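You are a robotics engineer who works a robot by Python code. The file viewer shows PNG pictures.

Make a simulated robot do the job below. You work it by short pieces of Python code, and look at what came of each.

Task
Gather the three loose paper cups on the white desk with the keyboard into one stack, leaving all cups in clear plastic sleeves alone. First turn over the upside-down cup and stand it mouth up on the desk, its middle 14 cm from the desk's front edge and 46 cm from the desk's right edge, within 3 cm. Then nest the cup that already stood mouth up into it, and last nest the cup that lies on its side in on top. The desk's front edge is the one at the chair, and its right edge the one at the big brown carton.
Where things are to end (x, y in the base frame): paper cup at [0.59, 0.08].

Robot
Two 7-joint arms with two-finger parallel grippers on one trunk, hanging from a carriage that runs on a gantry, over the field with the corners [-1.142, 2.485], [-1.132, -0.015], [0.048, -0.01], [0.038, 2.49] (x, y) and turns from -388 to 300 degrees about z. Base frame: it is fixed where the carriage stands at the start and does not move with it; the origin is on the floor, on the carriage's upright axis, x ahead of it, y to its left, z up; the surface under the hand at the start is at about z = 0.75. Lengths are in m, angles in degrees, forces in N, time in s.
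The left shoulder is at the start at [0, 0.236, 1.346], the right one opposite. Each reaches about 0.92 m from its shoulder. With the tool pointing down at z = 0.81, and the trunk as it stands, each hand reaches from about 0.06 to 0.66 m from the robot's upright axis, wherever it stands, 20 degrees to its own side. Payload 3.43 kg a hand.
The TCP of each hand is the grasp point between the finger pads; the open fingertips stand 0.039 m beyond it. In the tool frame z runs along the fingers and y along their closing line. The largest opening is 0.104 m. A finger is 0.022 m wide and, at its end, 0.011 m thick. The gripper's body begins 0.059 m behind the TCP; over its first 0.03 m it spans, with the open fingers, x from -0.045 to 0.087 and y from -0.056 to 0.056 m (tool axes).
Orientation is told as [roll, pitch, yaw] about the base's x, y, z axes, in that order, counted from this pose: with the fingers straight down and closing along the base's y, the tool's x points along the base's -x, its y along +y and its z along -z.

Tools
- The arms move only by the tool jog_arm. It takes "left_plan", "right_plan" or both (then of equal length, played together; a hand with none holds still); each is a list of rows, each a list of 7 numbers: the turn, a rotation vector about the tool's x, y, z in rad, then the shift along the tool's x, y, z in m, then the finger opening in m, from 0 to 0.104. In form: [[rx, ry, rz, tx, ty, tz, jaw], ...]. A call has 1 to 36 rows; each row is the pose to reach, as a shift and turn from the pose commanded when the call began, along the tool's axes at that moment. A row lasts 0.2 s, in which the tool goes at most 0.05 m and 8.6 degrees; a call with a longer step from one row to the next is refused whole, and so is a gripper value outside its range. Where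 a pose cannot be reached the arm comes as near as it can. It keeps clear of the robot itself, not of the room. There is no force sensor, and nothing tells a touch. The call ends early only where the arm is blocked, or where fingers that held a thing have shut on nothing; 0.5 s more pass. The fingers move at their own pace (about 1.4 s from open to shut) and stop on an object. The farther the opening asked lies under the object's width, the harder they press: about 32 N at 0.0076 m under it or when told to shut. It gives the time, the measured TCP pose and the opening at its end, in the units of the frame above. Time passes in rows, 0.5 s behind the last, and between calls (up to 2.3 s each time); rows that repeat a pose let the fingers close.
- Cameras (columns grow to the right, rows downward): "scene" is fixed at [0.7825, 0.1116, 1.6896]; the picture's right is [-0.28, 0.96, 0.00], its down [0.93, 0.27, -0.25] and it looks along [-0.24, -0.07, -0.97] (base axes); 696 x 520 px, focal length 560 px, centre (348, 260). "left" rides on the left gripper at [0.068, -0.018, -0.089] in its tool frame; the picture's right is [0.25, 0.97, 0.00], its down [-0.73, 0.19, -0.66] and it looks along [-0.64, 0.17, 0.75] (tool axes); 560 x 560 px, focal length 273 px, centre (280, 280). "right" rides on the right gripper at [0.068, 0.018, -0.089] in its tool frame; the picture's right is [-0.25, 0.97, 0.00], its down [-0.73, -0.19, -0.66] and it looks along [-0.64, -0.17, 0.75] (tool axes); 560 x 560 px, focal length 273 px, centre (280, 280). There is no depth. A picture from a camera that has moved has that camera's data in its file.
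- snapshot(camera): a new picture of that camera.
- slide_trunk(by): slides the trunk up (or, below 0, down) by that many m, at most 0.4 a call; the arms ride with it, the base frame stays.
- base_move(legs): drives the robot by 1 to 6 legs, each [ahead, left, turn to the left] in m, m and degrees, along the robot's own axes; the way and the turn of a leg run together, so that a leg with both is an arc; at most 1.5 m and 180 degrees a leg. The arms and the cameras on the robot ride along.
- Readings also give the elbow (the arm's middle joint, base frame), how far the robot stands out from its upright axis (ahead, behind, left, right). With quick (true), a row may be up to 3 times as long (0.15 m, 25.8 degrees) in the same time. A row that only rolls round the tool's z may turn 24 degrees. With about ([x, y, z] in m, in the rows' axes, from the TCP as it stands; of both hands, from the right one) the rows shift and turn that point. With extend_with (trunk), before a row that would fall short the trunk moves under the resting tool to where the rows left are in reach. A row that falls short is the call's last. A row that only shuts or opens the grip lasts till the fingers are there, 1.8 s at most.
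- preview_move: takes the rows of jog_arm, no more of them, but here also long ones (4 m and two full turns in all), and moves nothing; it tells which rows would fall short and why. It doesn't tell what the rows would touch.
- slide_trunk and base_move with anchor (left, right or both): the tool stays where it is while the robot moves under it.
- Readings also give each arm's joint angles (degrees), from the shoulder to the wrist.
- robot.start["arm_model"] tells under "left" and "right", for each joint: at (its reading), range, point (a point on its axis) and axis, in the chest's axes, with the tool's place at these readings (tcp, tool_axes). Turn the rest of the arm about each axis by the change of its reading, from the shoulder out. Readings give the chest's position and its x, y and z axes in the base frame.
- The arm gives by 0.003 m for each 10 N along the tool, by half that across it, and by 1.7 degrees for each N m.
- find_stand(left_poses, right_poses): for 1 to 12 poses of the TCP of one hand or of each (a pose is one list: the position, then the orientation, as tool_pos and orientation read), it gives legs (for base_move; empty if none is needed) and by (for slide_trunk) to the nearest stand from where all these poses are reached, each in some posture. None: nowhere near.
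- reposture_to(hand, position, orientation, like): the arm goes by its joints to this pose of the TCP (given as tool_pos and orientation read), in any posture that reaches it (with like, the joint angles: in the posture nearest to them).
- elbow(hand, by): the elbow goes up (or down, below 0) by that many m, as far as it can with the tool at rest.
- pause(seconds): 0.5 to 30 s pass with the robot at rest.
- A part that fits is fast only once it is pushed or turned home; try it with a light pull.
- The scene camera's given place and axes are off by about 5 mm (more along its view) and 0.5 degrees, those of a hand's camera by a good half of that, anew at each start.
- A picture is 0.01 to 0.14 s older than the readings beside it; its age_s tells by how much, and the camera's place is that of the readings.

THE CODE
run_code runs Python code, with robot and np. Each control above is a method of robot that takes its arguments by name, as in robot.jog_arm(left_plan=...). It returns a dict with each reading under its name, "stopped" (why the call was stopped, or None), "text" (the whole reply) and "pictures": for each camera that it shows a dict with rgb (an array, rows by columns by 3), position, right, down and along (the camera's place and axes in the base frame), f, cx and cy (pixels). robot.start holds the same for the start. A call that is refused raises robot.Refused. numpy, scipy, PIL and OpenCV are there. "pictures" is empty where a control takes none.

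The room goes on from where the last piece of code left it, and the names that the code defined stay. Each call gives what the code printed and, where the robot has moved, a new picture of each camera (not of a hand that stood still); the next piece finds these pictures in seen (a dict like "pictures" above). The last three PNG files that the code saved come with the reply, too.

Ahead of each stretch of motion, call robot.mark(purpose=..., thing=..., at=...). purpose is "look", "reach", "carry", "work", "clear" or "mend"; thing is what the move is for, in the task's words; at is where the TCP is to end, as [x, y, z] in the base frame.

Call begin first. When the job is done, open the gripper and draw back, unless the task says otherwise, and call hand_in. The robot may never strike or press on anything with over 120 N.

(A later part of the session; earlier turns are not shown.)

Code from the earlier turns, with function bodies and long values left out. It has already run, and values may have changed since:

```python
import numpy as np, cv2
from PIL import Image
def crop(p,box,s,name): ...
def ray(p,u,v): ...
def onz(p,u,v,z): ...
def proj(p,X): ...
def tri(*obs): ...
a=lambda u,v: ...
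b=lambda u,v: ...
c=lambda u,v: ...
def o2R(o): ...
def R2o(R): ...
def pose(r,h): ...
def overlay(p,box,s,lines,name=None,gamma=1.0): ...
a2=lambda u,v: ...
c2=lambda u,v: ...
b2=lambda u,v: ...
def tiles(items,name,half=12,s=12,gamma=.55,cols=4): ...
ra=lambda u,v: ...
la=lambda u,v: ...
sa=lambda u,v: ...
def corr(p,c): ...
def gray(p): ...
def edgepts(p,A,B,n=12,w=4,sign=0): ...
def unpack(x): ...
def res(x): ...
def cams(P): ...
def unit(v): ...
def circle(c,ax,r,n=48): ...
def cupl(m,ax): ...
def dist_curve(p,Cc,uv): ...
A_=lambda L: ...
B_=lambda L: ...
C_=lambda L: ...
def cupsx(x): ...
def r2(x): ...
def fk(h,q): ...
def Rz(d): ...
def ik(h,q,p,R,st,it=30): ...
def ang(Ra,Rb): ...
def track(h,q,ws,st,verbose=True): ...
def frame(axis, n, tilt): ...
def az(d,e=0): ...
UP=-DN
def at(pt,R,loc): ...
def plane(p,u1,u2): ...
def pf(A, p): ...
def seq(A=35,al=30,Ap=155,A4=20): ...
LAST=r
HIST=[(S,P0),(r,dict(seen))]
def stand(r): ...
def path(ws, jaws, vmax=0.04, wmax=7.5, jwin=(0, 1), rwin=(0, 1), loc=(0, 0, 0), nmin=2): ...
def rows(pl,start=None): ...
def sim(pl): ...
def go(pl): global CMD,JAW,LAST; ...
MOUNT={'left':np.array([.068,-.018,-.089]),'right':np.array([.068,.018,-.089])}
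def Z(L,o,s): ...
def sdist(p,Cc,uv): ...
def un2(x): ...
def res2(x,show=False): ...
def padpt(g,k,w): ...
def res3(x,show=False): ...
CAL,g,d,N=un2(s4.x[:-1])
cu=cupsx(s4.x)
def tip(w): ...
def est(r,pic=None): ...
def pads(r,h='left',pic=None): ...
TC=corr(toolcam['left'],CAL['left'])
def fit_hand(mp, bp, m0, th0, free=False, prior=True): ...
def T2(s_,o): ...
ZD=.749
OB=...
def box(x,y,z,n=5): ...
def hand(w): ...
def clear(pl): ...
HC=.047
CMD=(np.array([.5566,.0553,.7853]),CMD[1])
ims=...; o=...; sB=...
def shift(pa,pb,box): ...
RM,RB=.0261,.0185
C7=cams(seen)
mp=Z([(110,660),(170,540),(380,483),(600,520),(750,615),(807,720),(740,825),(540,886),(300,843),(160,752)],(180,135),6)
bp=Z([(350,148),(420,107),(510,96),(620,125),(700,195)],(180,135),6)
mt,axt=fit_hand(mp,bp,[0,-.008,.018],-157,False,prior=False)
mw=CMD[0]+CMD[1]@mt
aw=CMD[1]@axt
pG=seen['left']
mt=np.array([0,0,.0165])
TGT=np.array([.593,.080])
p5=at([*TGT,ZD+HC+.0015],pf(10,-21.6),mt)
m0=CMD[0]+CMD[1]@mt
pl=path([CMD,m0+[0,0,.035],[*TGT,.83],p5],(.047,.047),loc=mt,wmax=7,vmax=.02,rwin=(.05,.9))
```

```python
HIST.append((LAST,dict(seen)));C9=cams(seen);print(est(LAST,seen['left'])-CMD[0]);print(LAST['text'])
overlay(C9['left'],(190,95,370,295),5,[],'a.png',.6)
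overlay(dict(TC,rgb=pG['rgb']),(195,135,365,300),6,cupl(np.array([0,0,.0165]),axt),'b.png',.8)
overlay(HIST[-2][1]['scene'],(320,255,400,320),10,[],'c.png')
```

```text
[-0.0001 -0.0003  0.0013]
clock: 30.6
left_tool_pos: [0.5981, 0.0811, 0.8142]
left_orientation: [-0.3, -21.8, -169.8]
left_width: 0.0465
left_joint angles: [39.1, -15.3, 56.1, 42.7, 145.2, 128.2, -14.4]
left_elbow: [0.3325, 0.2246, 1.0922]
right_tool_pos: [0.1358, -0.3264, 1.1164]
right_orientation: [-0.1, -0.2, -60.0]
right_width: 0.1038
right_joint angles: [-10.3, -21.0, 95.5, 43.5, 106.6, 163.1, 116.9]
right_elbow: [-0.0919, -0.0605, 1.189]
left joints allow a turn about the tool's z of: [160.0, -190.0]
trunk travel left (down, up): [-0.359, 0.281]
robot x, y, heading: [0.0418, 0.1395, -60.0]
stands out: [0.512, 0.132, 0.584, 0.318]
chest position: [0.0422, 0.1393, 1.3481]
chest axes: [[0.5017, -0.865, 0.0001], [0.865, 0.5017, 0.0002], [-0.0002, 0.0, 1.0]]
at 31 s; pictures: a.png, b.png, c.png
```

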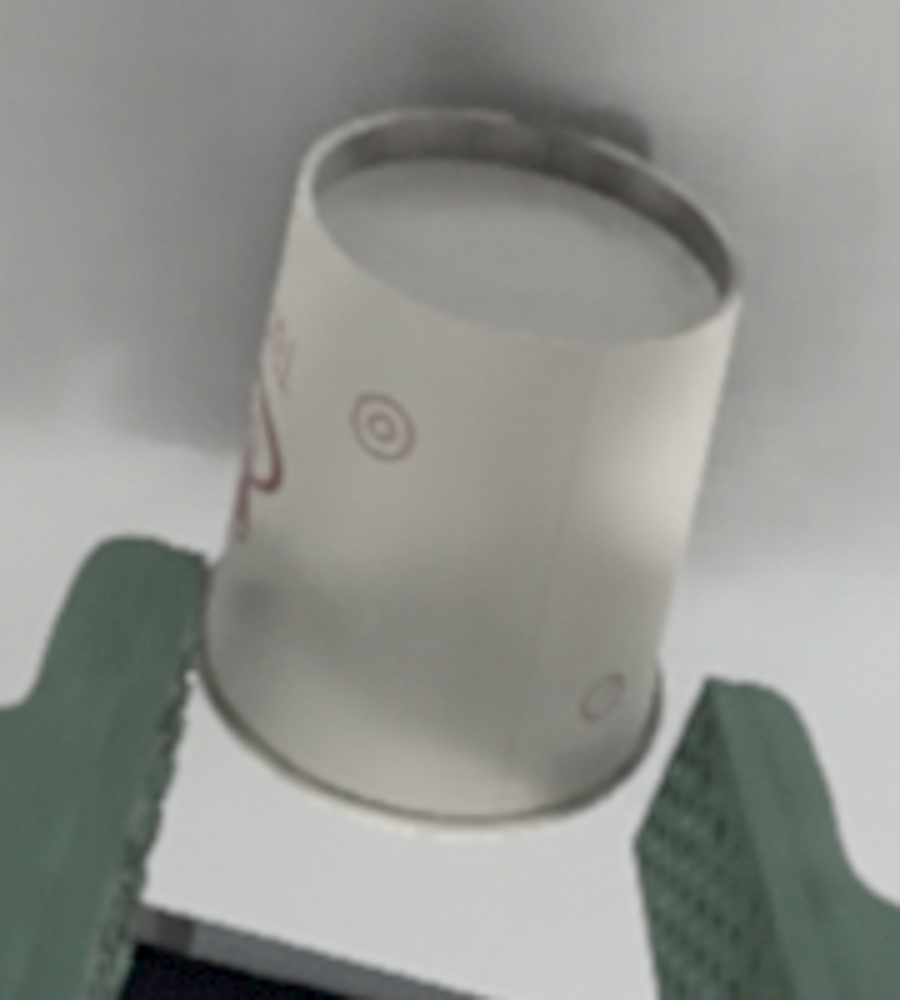

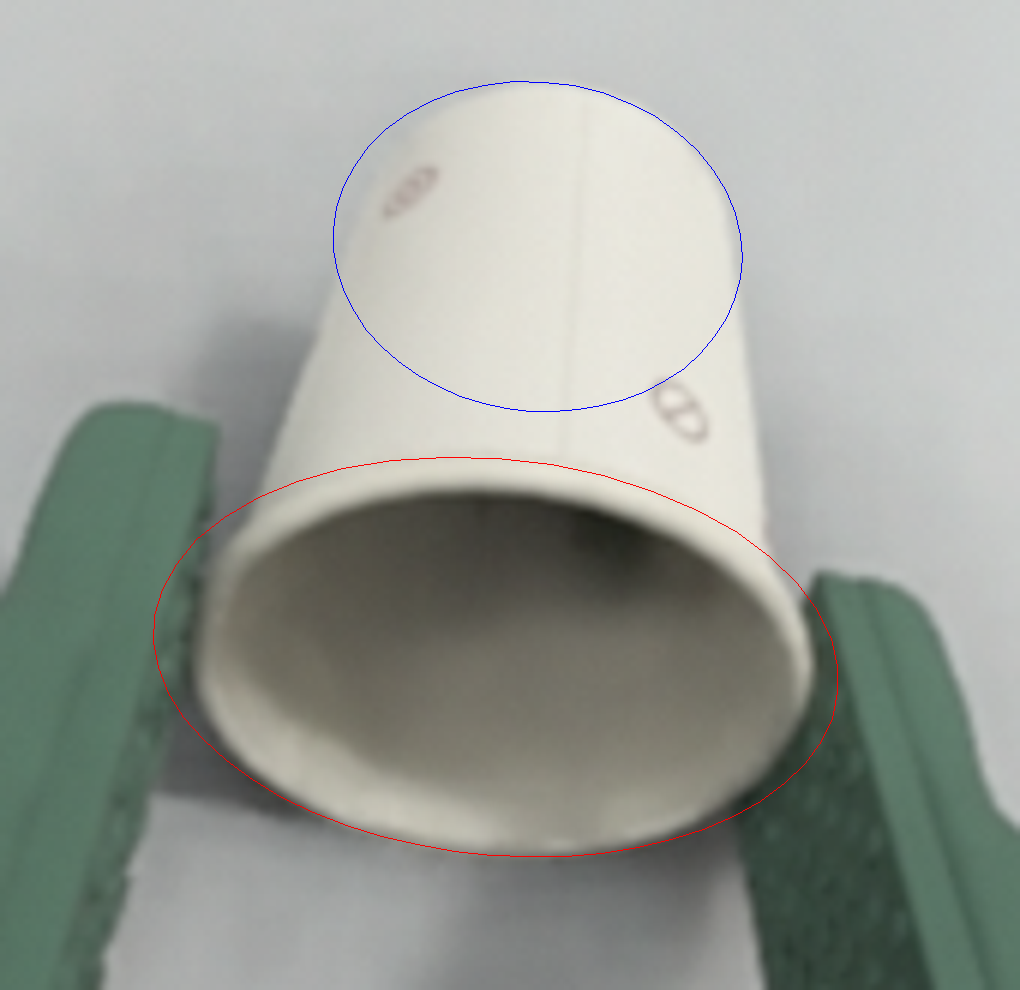

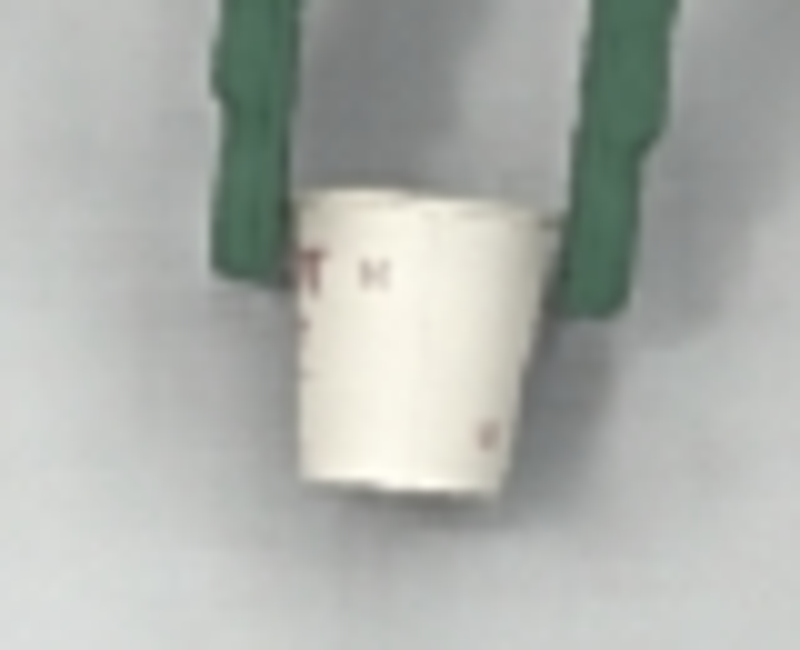

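```python
bp=Z([(298,185),(345,122),(440,106),(570,128),(690,190),(743,275),(700,330),(610,347),(470,322),(350,258)],(190,95),5)
mp=Z([(198,670),(250,752),(340,812),(460,836),(580,808),(645,750),(663,695)],(190,95),5)
m9,a9=fit_hand(mp,bp,[0,0,.04],-80,False,prior=False)
t9=seen['left']['position']-CMD[1]@MOUNT['left']
mw=t9+CMD[1]@m9;aw=CMD[1]@a9;print(mw,aw,np.degrees(np.arctan2(-aw[1],-aw[0])),np.degrees(np.arcsin(aw[2])))
print(shift(sB['pictures']['left'],HIST[6][1]['left'],(243,270,310,300)))
ims=[overlay(p,(190,160,390,380),3,[],gamma=.6) for p in(sB['pictures']['left'],HIST[6][1]['left'])]
o=Image.new('RGB',(1200,660));o.paste(ims[0],(0,0));o.paste(ims[1],(600,0));o.save('a.png')
```

```text
rim [-0.0019 -0.0005  0.0438] th -77.5 lean 4.2 (0.0261, 0.0185, 0.047) [ 2.4  0.6 -1.5 -1.6  0.4  1.  -0.4 -0.9 -0.6 -0.4  0.   0.8  0.6 -0.4 -0.4  0.5  1.1]
[0.5821 0.0777 0.7728] [-0.9572 -0.2433  0.1569] 14.263822009802613 9.026714566390158
Traceback (most recent call last):
  File "code29", line 7, in <module>
    print(shift(sB['pictures']['left'],HIST[6][1]['left'],(243,270,310,300)))
          ~~~~~^^^^^^^^^^^^^^^^^^^^^^^^^^^^^^^^^^^^^^^^^^^^^^^^^^^^^^^^^^^^^
  File "code22", line 7, in shift
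    cc,W=cv2.findTransformECC(A,B,W,cv2.MOTION_AFFINE,(3,100,1e-6))
         ~~~~~~~~~~~~~~~~~~~~^^^^^^^^^^^^^^^^^^^^^^^^^^^^^^^^^^^^^^
cv2.error: OpenCV(4.12.0) /io/opencv/modules/video/src/ecc.cpp:589: error: (-7:Iterations do not converge) The algorithm stopped before its convergence. The correlation is going to be minimized. Images may be uncorrelated or non-overlapped in function 'findTransformECC'
at 31 s; pictures: none, as the robot has not moved
```

```python
CMD=(CMD[0]+[-.0004,.0002,.0004],CMD[1])
rg=at([.5835,.078,.7752],pf(14.3,58),[0,0,.011])
pl=path([CMD,[.593,.08,.805],rg],(.047,.067),loc=[0,0,.011],jwin=(0,.2));sim(pl)
if clear(pl)>.004:
    robot.mark(purpose='mend',thing='upside-down paper cup',at=[float(x) for x in rg[0]])
    go(pl)
    s=robot.snapshot(camera='left')['pictures']['left']
    overlay(dict(TC,rgb=s['rgb']),(190,135,360,305),6,cupl([0,0,.011],axt),'a.png')
```

```text
sim 13 rows; min [  4. -44.  37.  46.  96.  73. -12.] max [ 39. -18.  57.  77. 146. 125.  77.] end [  4. -39.  37.  72.  96.  75.  77.] err 0.0000
[(('f+', 'desk'), (0.0056, 12)), (('f-', 'desk'), (0.0056, 12)), (('conn', 'desk'), (0.0251, 12)), (('body', 'desk'), (0.0395, 12)), (('wrist', 'desk'), (0.0702, 12)), (('cam', 'S1'), (0.0771, 0)), (('cam', 'desk'), (0.0803, 12))]
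stopped None pos [0.5734 0.0752 0.7809] err [-0.0011 -0.0005 -0.0001] ang 0.36 width 0.0668 q [3.4, -38.1, 35.8, 72.7, 95.6, 74.9, 76.9] elbow [0.2086, 0.3152, 1.057] chest [0.042, 0.1392, 1.3482]
at 34 s; pictures: scene, left, a.png
```

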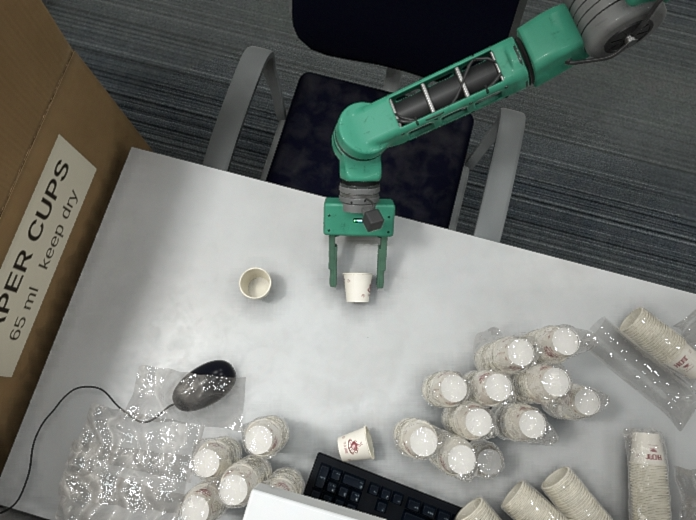

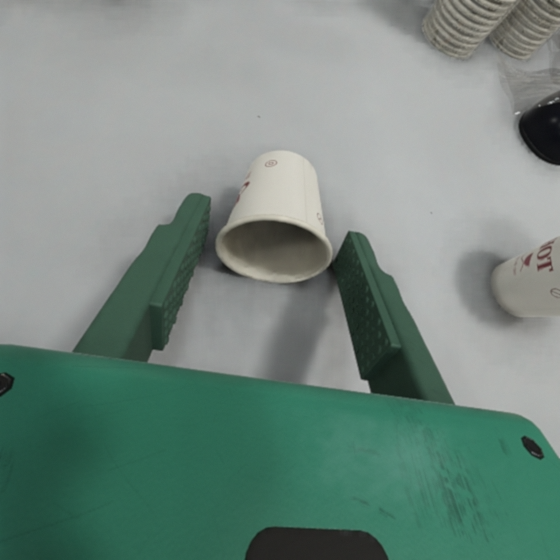

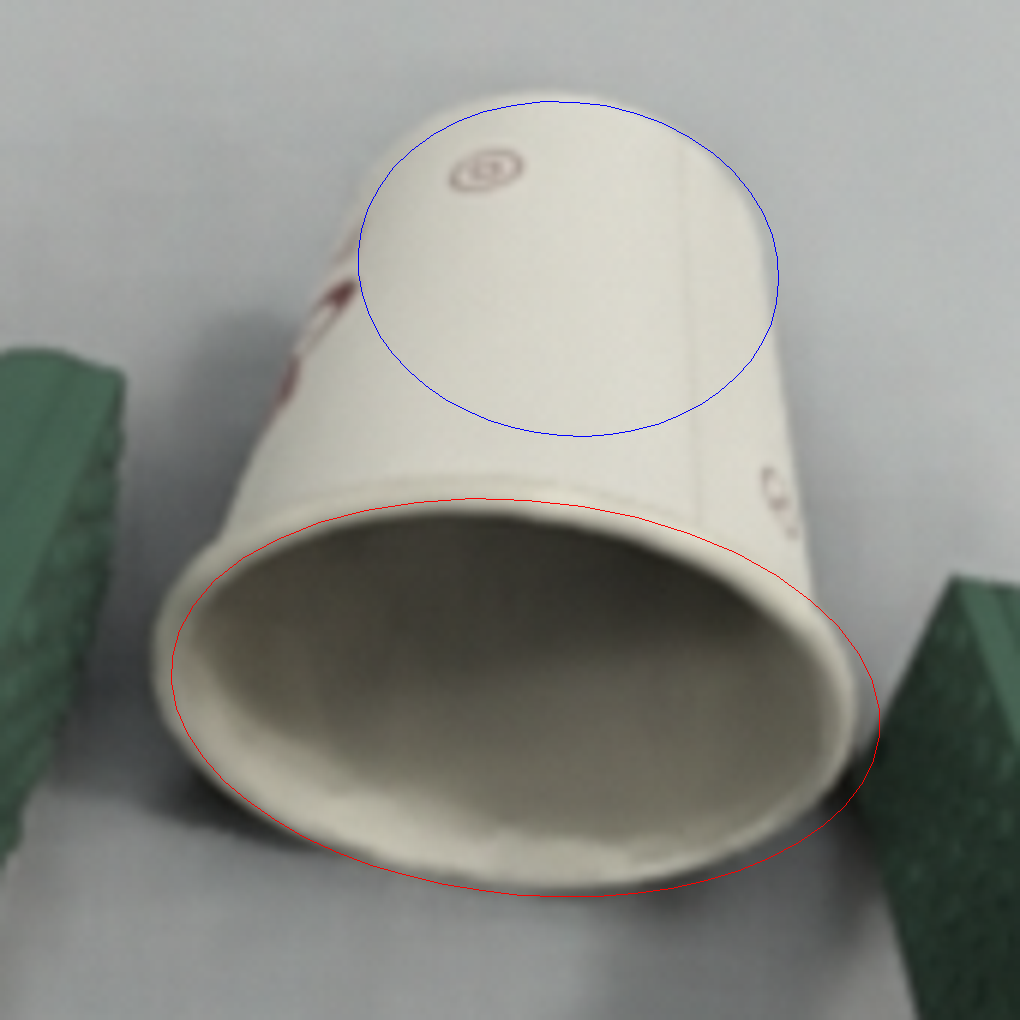

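```python
HIST.append((LAST,dict(seen)))
def side(ps,name,box=(190,130,370,310),s=3,L=[]):
    ims=[overlay(dict(TC,rgb=p['rgb']),box,s,L) for p in ps]
    o=Image.new('RGB',(ims[0].width*len(ims),ims[0].height))
    for i,im in enumerate(ims): o.paste(im,(i*im.width,0))
    o.save(name)
snap=lambda c='left':robot.snapshot(camera=c)['pictures'][c]
go([(CMD[0],CMD[1],.043)]);pA=snap()
robot.mark(purpose='carry',thing='upside-down paper cup',at=[0.597,0.081,0.808])
go(path([CMD,(CMD[0]+[.001,0,.016],CMD[1])],(.043,.043)));pB=snap()
side([pA,pB],'a.png',s=4,L=cupl([0,0,.0125],axt))
```

```text
stopped None pos [0.573  0.0751 0.78  ] err [-0.0015 -0.0006 -0.001 ] ang 0.36 width 0.0441 q [3.5, -38.3, 35.7, 72.9, 95.6, 74.9, 76.9] elbow [0.2081, 0.3179, 1.055] chest [0.042, 0.1393, 1.3482]
stopped None pos [0.5751 0.0753 0.7968] err [-0.0004 -0.0004 -0.0002] ang 0.41 width 0.0439 q [3.7, -40.1, 37.2, 75.3, 96.2, 75.8, 74.4] elbow [0.2063, 0.3223, 1.0598] chest [0.042, 0.1392, 1.3482]
at 36 s; pictures: scene, left, a.png
```

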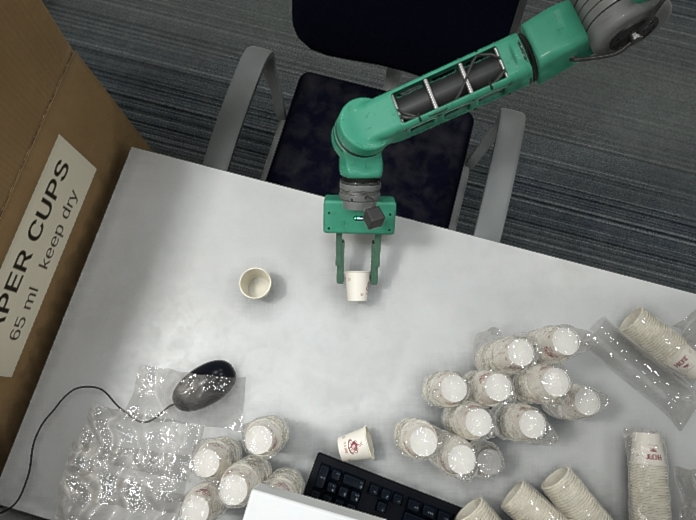

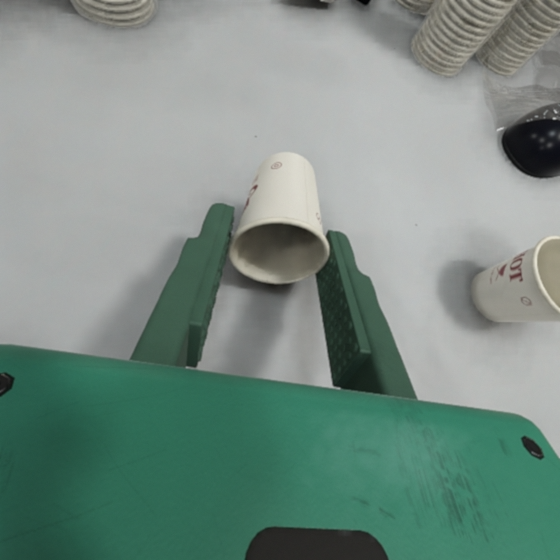

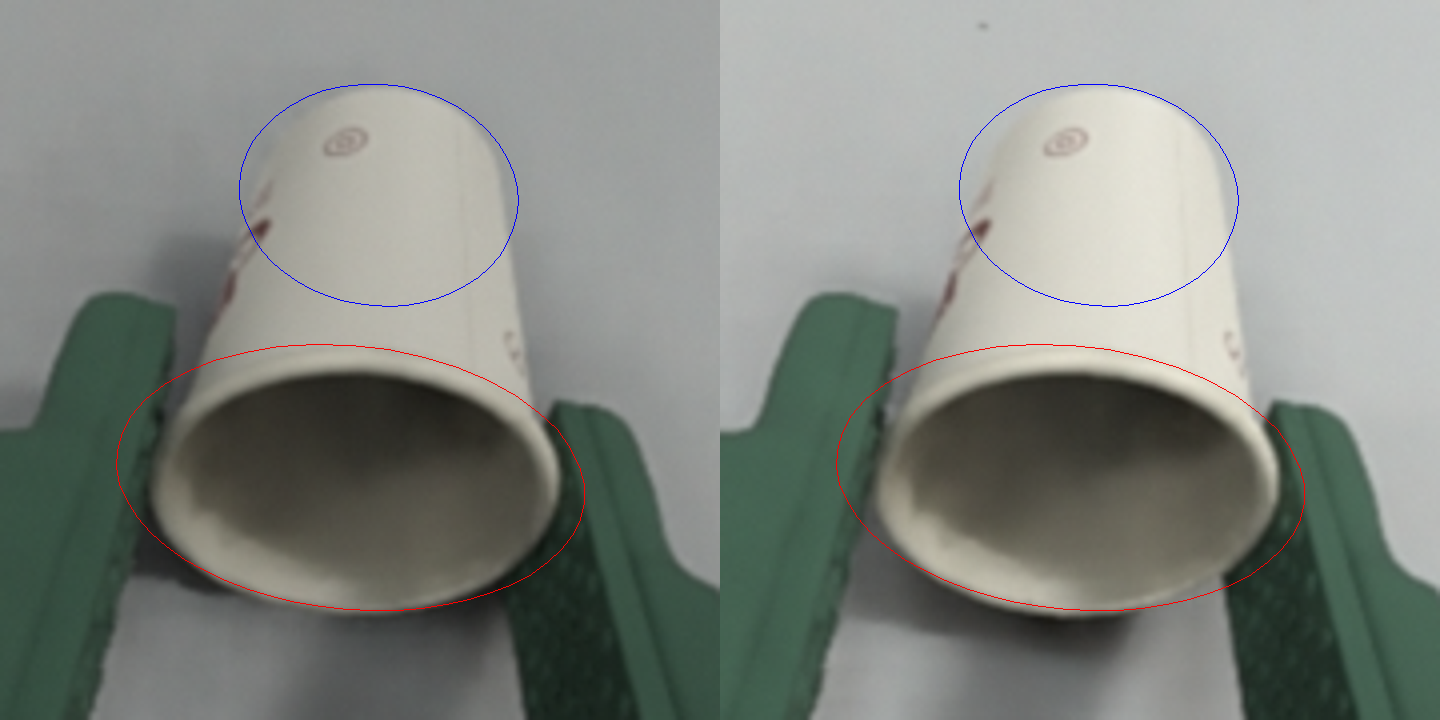

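```python
HIST.append((LAST,dict(seen)))
CMD=(CMD[0]+[-.0003,-.0002,0],CMD[1])
mt=np.array([0,0,.0123])
p5=at([*TGT,ZD+HC+.001],pf(14.3,-22),mt)
m0=CMD[0]+CMD[1]@mt
pl=path([CMD,m0+[0,0,.012],[*TGT,.82],p5],(.043,.043),loc=mt,wmax=7,vmax=.012,rwin=(0.,.9));sim(pl)
print([round(float((circle(mt-axt*HC,axt,RB)@R.T+p)[:,2].min()-ZD),4) for p,R,j in pl])
if clear(pl)>.004:
    robot.mark(purpose='carry',thing='upside-down paper cup',at=[float(x) for x in p5[0]])
    go(pl);side([pB,snap()],'a.png',s=4,L=cupl([0,0,.0125],axt))
```

```text
sim 14 rows; min [  5. -44.  38.  45.  99.  75. -11.] max [ 40. -15.  57.  81. 148. 128.  71.] end [ 40. -15.  54.  45. 148. 127. -10.] err 0.0000
[0.0174, 0.0172, 0.0158, 0.0144, 0.0133, 0.0126, 0.0125, 0.013, 0.0137, 0.0144, 0.0147, 0.0137, 0.0059, 0.0006]
[(('f+', 'desk'), (0.0278, 0)), (('f-', 'desk'), (0.0278, 0)), (('conn', 'desk'), (0.0484, 0)), (('body', 'desk'), (0.0625, 0)), (('cam', 'S1'), (0.0675, 13)), (('cam', 'desk'), (0.0815, 13)), (('cam', 'S0'), (0.0915, 13))]
stopped None pos [0.5985 0.0821 0.8093] err [0.001  0.001  0.0009] ang 0.32 width 0.0439 q [40.0, -14.9, 53.9, 43.8, 147.9, 126.4, -10.1] elbow [0.325, 0.2264, 1.0914] chest [0.0419, 0.1402, 1.3495]
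at 39 s; pictures: scene, left, a.png
```

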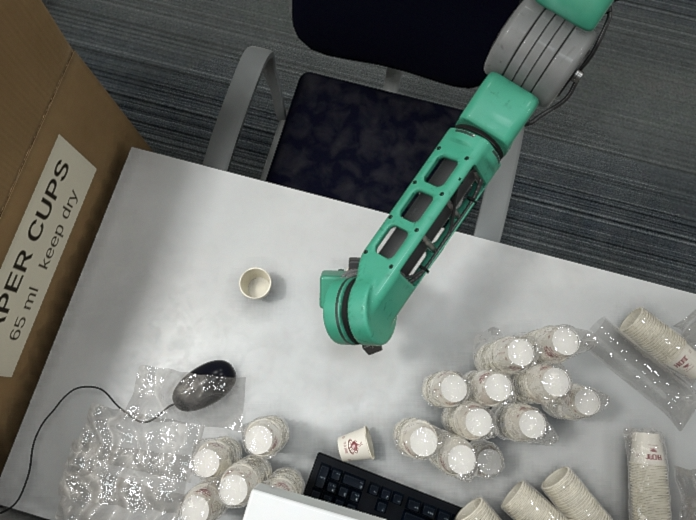

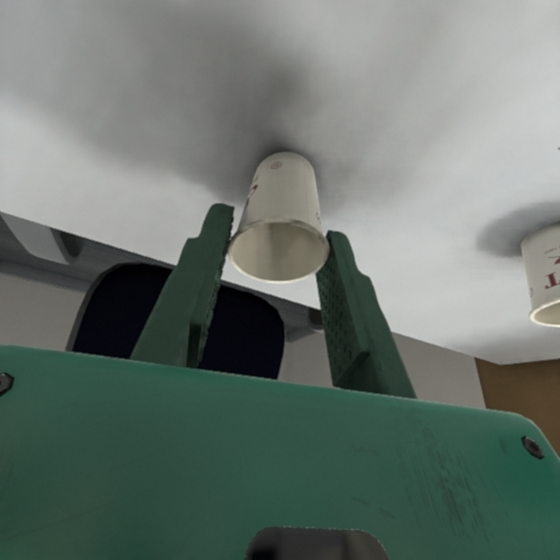

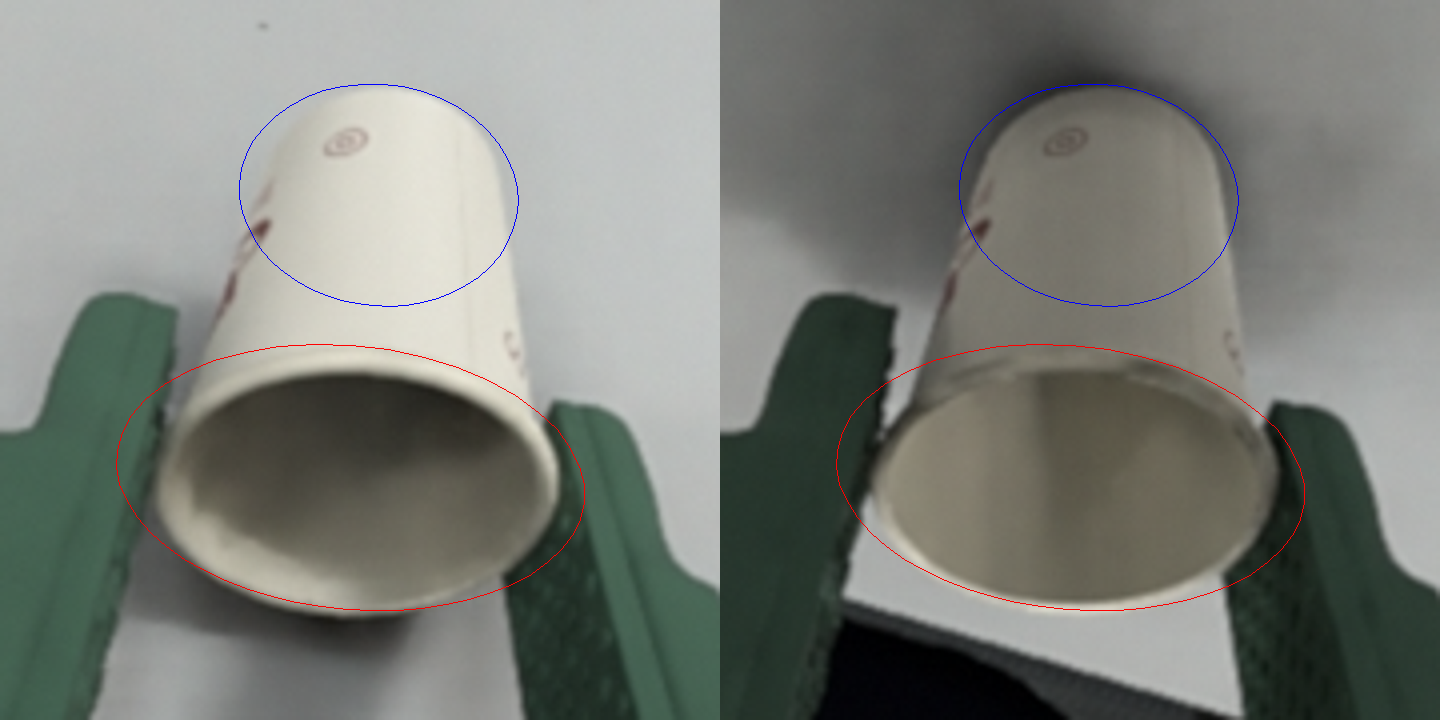

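```python
HIST.append((LAST,dict(seen)));print(est(LAST,seen['left'])-CMD[0])
robot.mark(purpose='clear',thing='upside-down paper cup',at=[float(x) for x in CMD[0]+[0,0,.04]])
q=CMD[0]+[0,0,-.001]
go([(q,CMD[1],.043),(q,CMD[1],.068)]);pR1=snap();rR1=LAST
R2=pf(15,0);pre2=at([.6478,-.0772,.818],R2,[0,0,tip(.068)])
OB['stack']=(*TGT,.0262,.798)
pl=path([CMD,[.598,.081,.845],[.645,-.06,.85],pre2],(.068,.068),loc=[0,0,tip(.068)],vmax=.035);sim(pl)
if clear(pl)>.004:
    robot.mark(purpose='reach',thing='paper cup that stood mouth up',at=[.648,-.077,.818])
    go(pl)
side([pR1],'a.png',s=4,L=cupl([0,0,.0125],axt))
```

```text
[0.0013 0.0007 0.0001]
stopped None pos [0.5984 0.0824 0.8067] err [ 0.0009  0.0013 -0.0007] ang 0.22 width 0.0681 q [40.0, -14.8, 53.6, 43.8, 148.0, 126.1, -9.9] elbow [0.3312, 0.2284, 1.0922] chest [0.0419, 0.1402, 1.3495]
sim 8 rows; min [ 20. -19.  45.  43. 142. 109. -10.] max [ 40.   1.  61.  50. 146. 130.  20.] end [ 20.   1.  45.  43. 145. 109.  20.] err 0.0000
[(('f-', 'stack'), (0.0067, 0)), (('f+', 'stack'), (0.0089, 0)), (('f-', 'cup2'), (0.0224, 7)), (('f+', 'cup2'), (0.0225, 7)), (('f+', 'desk'), (0.0393, 0)), (('f-', 'desk'), (0.0393, 0)), (('cam', 'S1'), (0.0697, 0))]
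stopped None pos [ 0.6469 -0.0762  0.8489] err [-0.0009  0.001  -0.0015] ang 0.30 width 0.0681 q [20.2, 1.5, 44.1, 44.4, 144.8, 109.5, 19.7] elbow [0.3569, 0.1645, 1.1025] chest [0.0418, 0.1403, 1.3495]
at 42 s; pictures: scene, left, a.png
```

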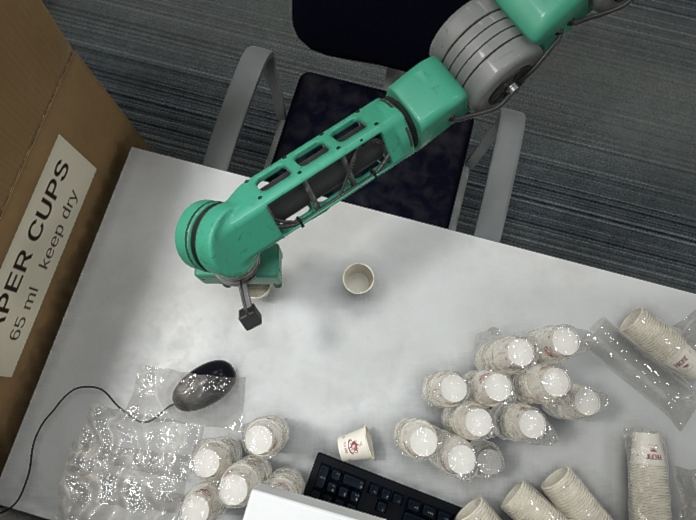

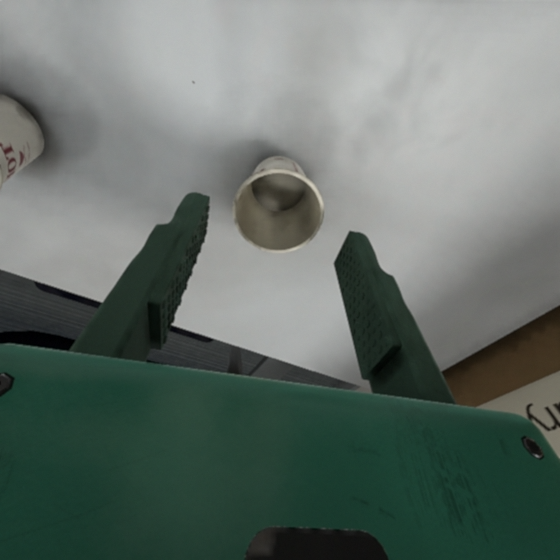

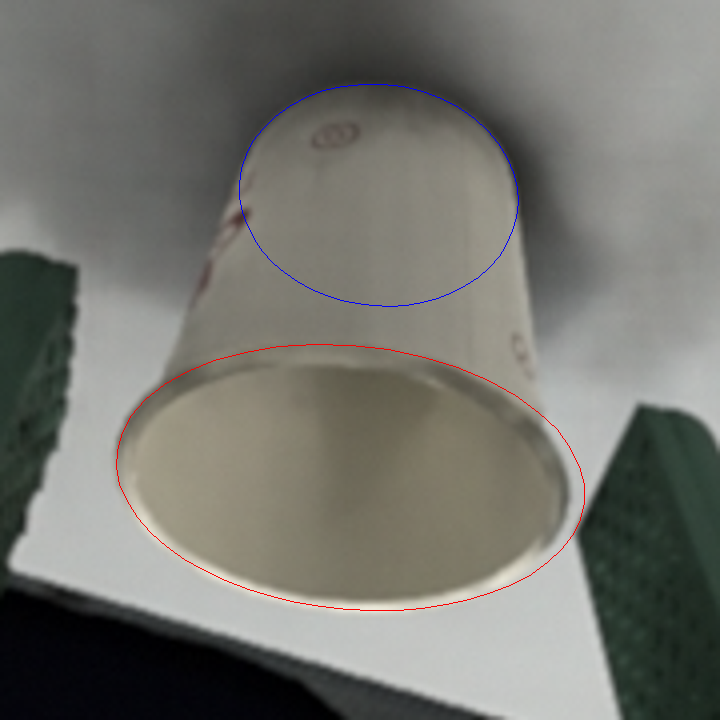

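```python
HIST.append((LAST,dict(seen)));Cn=cams(seen);print(est(LAST,seen['left'])-CMD[0], seen['left']['position']-CMD[1]@MOUNT['left']-CMD[0])
X=onz(Cn['scene'],358.3,278,.796);print(X)
L=cupl(X,UP)+cupl([.6478,-.0772,.796],UP)
overlay(Cn['left'],(215,140,345,270),7,L,'a.png');overlay(Cn['scene'],(330,250,390,310),12,L,'b.png');overlay(Cn['left'],(0,80,80,200),6,L,'c.png')
```

```text
[-0.0004  0.0012 -0.0013] [-0.      0.0012 -0.0014]
[0.5939 0.0816 0.796 ]
at 42 s; pictures: a.png, b.png, c.png
```

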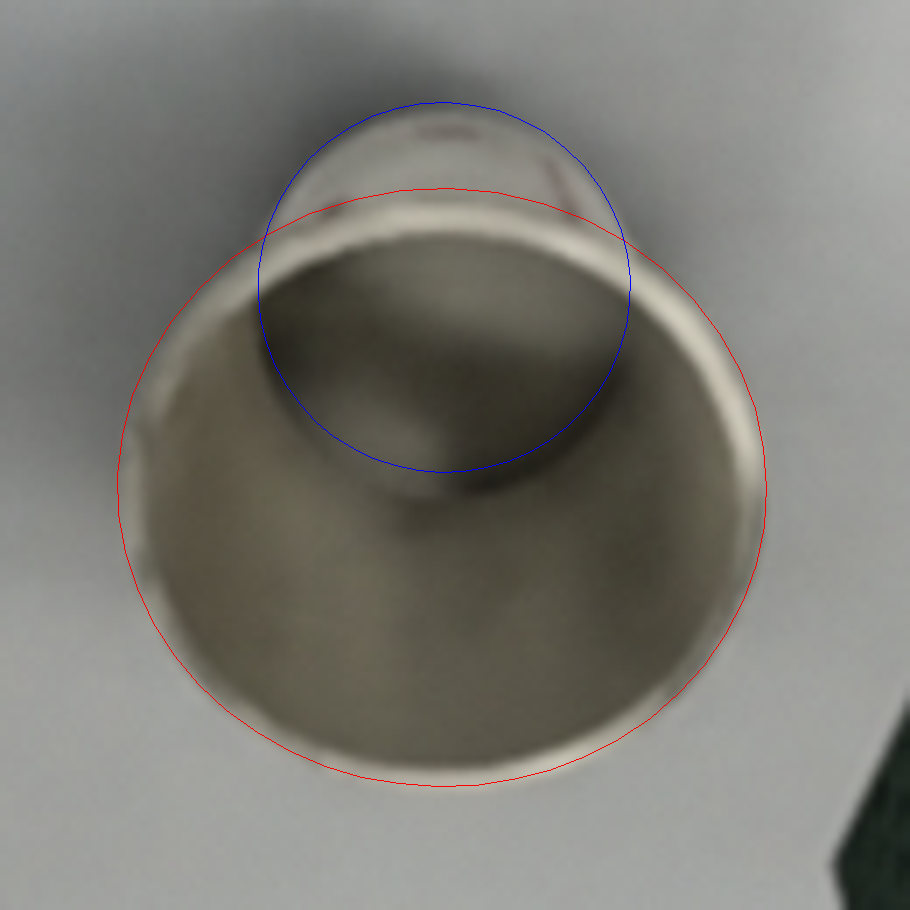

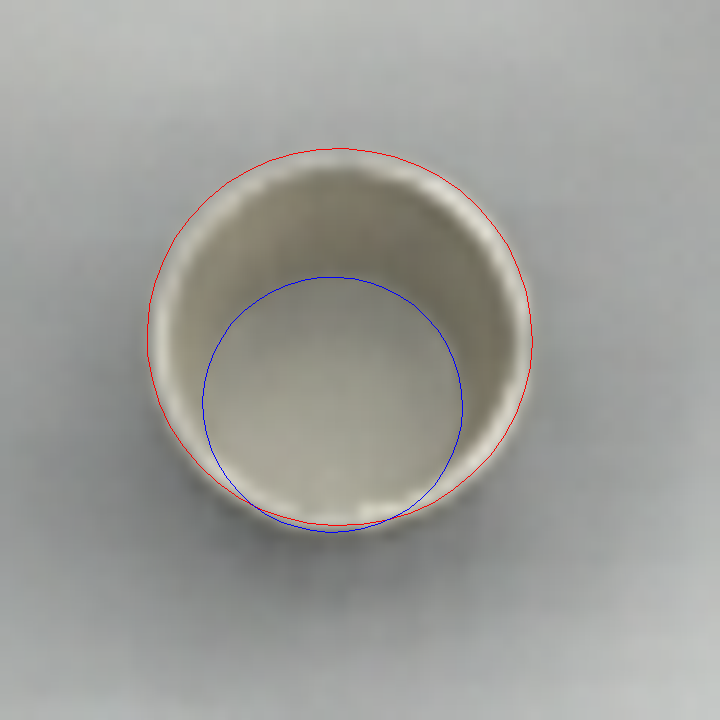

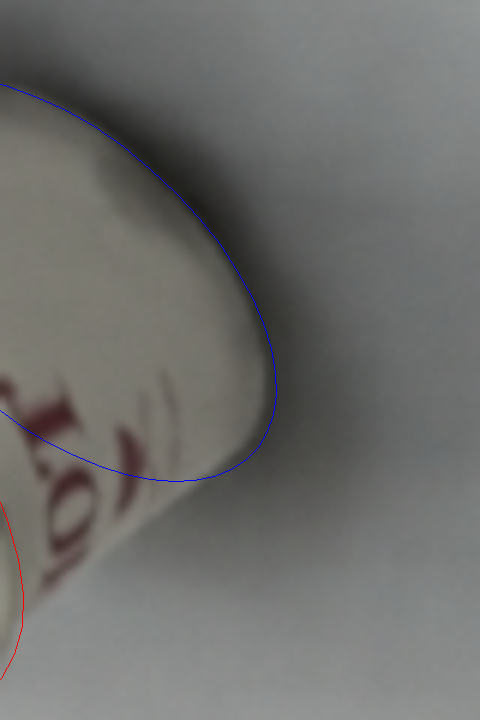

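```python
STK=np.array([.5940,.0817])
CMD=(CMD[0]+[0,.001,-.001],CMD[1])
g2=at([.6476,-.0772,.7885],R2,[0,0,tip(.044)])
robot.mark(purpose='reach',thing='paper cup that stood mouth up',at=[float(x) for x in g2[0]])
if go(path([CMD,g2],(.068,.068),vmax=.02)+[(g2[0],R2,.0428)]):
    pA=snap()
    robot.mark(purpose='carry',thing='paper cup that stood mouth up',at=[.594,.082,.827])
    go(path([CMD,(CMD[0]+[0,.001,.014],R2)],(.0428,.0428)));pB=snap()
    side([pA,pB],'a.png',s=4,L=cupl([0,0,tip(.044)-.0075],[0,0,-1]))
```

```text
stopped None pos [ 0.6471 -0.0764  0.8163] err [-0.0005  0.0008 -0.0003] ang 0.30 width 0.0449 q [20.1, 4.1, 39.3, 42.3, 147.8, 103.5, 22.6] elbow [0.3598, 0.16, 1.0974] chest [0.0419, 0.1402, 1.3495]
stopped None pos [ 0.6469 -0.0757  0.8317] err [-0.0007  0.0005  0.0011] ang 0.30 width 0.0446 q [20.2, 2.5, 41.5, 43.7, 146.4, 106.2, 21.2] elbow [0.3603, 0.1623, 1.099] chest [0.0418, 0.1402, 1.3495]
at 45 s; pictures: scene, left, a.png
```

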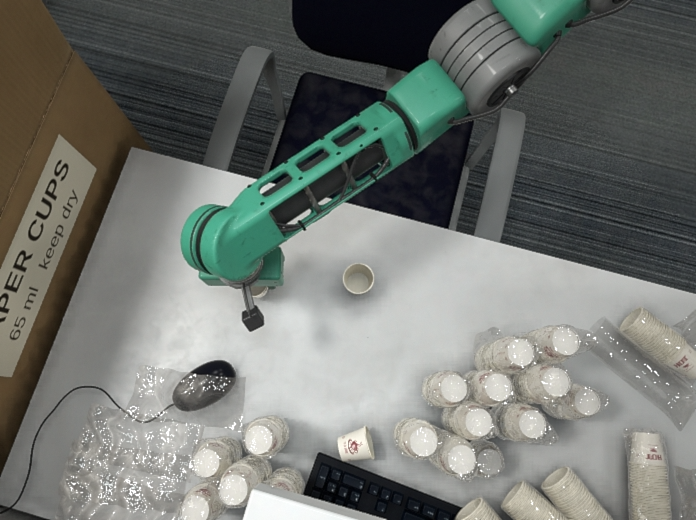

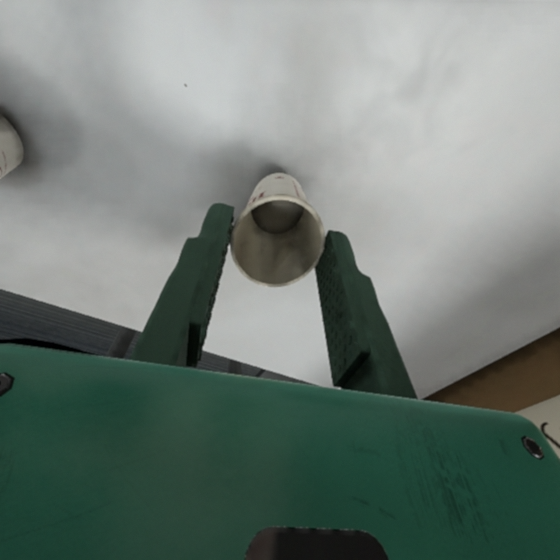

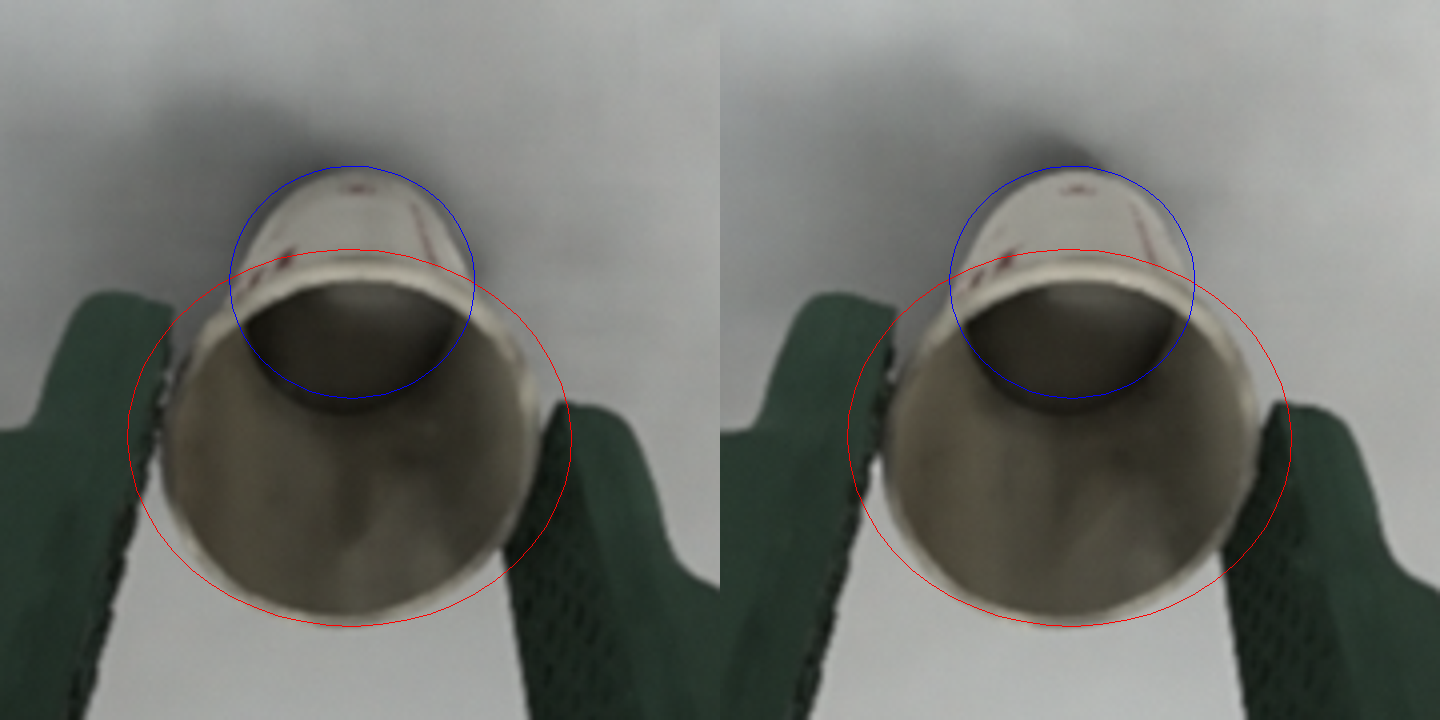

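```python
HIST.append((LAST,dict(seen)));del OB['cup2']
mt=np.array([-.0004,0,.0204]);axt2=np.array([0,0,-1.])
h2=at([*STK,.850],R2,mt);m0=CMD[0]+R2@mt
pl=path([CMD,m0+[-.005,.015,.06],[.597,.073,.875],h2],(.0428,.0428),loc=mt,vmax=.03);sim(pl)
print([np.round(p+R@mt,3) for p,R,j in pl])
go(pl);pB=snap();cB=corr(pB,CAL['left'])
t=pB['position']-R2@MOUNT['left'];print(est(LAST,pB)-CMD[0],t-CMD[0])
overlay(cB,(210,130,350,300),6,cupl([*STK,.796],UP)+[(circle(t+R2@mt-[0,0,.054],UP,RM),'lime')],'a.png')
```

```text
sim 9 rows; min [ 20. -34.  43.  45. 138. 109.   2.] max [ 33.   1.  61.  70. 145. 122.  20.] end [ 33. -34.  59.  70. 140. 118.   2.] err 0.0002
[array([ 0.646, -0.073,  0.822]), array([ 0.642, -0.062,  0.842]), array([ 0.636, -0.043,  0.859]), array([ 0.628, -0.02 ,  0.869]), array([0.62 , 0.005, 0.873]), array([0.611, 0.031, 0.872]), array([0.603, 0.056, 0.869]), array([0.596, 0.075, 0.86 ]), array([0.594, 0.082, 0.85 ])]
stopped None pos [0.5956 0.0812 0.872 ] err [ 0.0012 -0.0006  0.0016] ang 0.35 width 0.0446 q [33.1, -33.3, 58.1, 71.4, 140.1, 118.5, 1.9] elbow [0.2612, 0.2512, 1.0854] chest [0.0419, 0.1402, 1.3495]
[ 0.0014 -0.0008  0.0015] [ 0.0022 -0.0008  0.0009]
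at 47 s; pictures: scene, left, a.png
```

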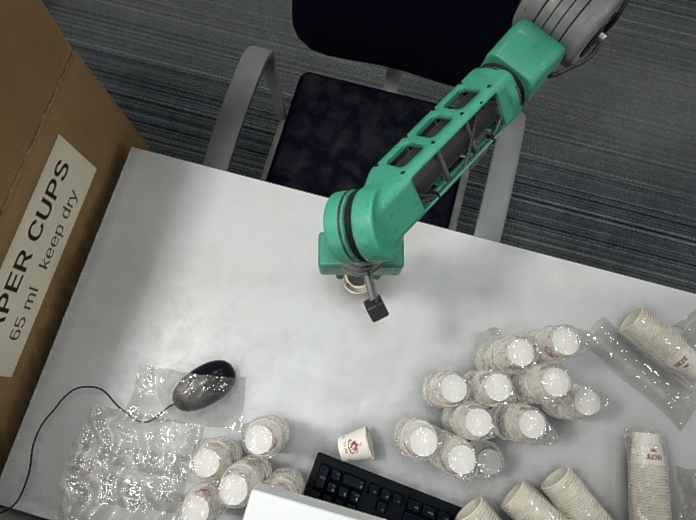

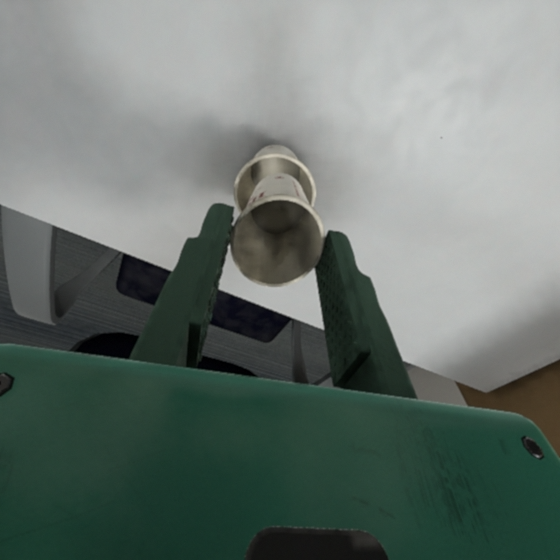

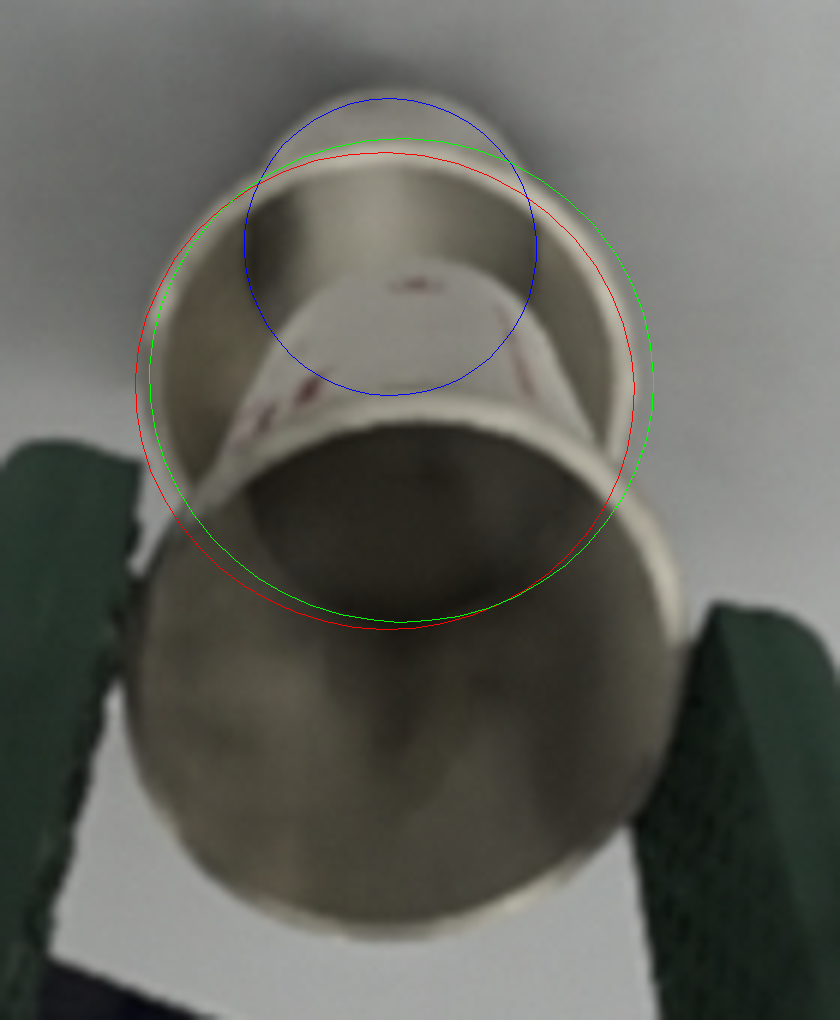

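```python
HIST.append((LAST,dict(seen)))
dl=-np.array(cB['right'])*.0014+[-.0004,0,0];dl[2]=0;print(dl)
n2=(CMD[0]+dl+[0,0,-.045],R2)
robot.mark(purpose='carry',thing='paper cup that stood mouth up',at=[float(x) for x in n2[0]])
pl=path([CMD,CMD[0]+dl+[0,0,-.012],n2],(.0428,.0428),vmax=.012);print(len(pl))
go(pl);pB=snap();cB=corr(pB,CAL['left'])
overlay(cB,(210,150,350,300),6,cupl([*STK,.796],UP),'a.png',.7)
```

```text
[-0.0011  0.0012  0.    ]
6
stopped None pos [0.5932 0.0831 0.8274] err [-0.0001  0.0001  0.002 ] ang 0.30 width 0.0446 q [33.2, -30.7, 52.4, 69.0, 144.4, 110.5, 6.1] elbow [0.2553, 0.2548, 1.0741] chest [0.0419, 0.1401, 1.3495]
at 49 s; pictures: scene, left, a.png
```

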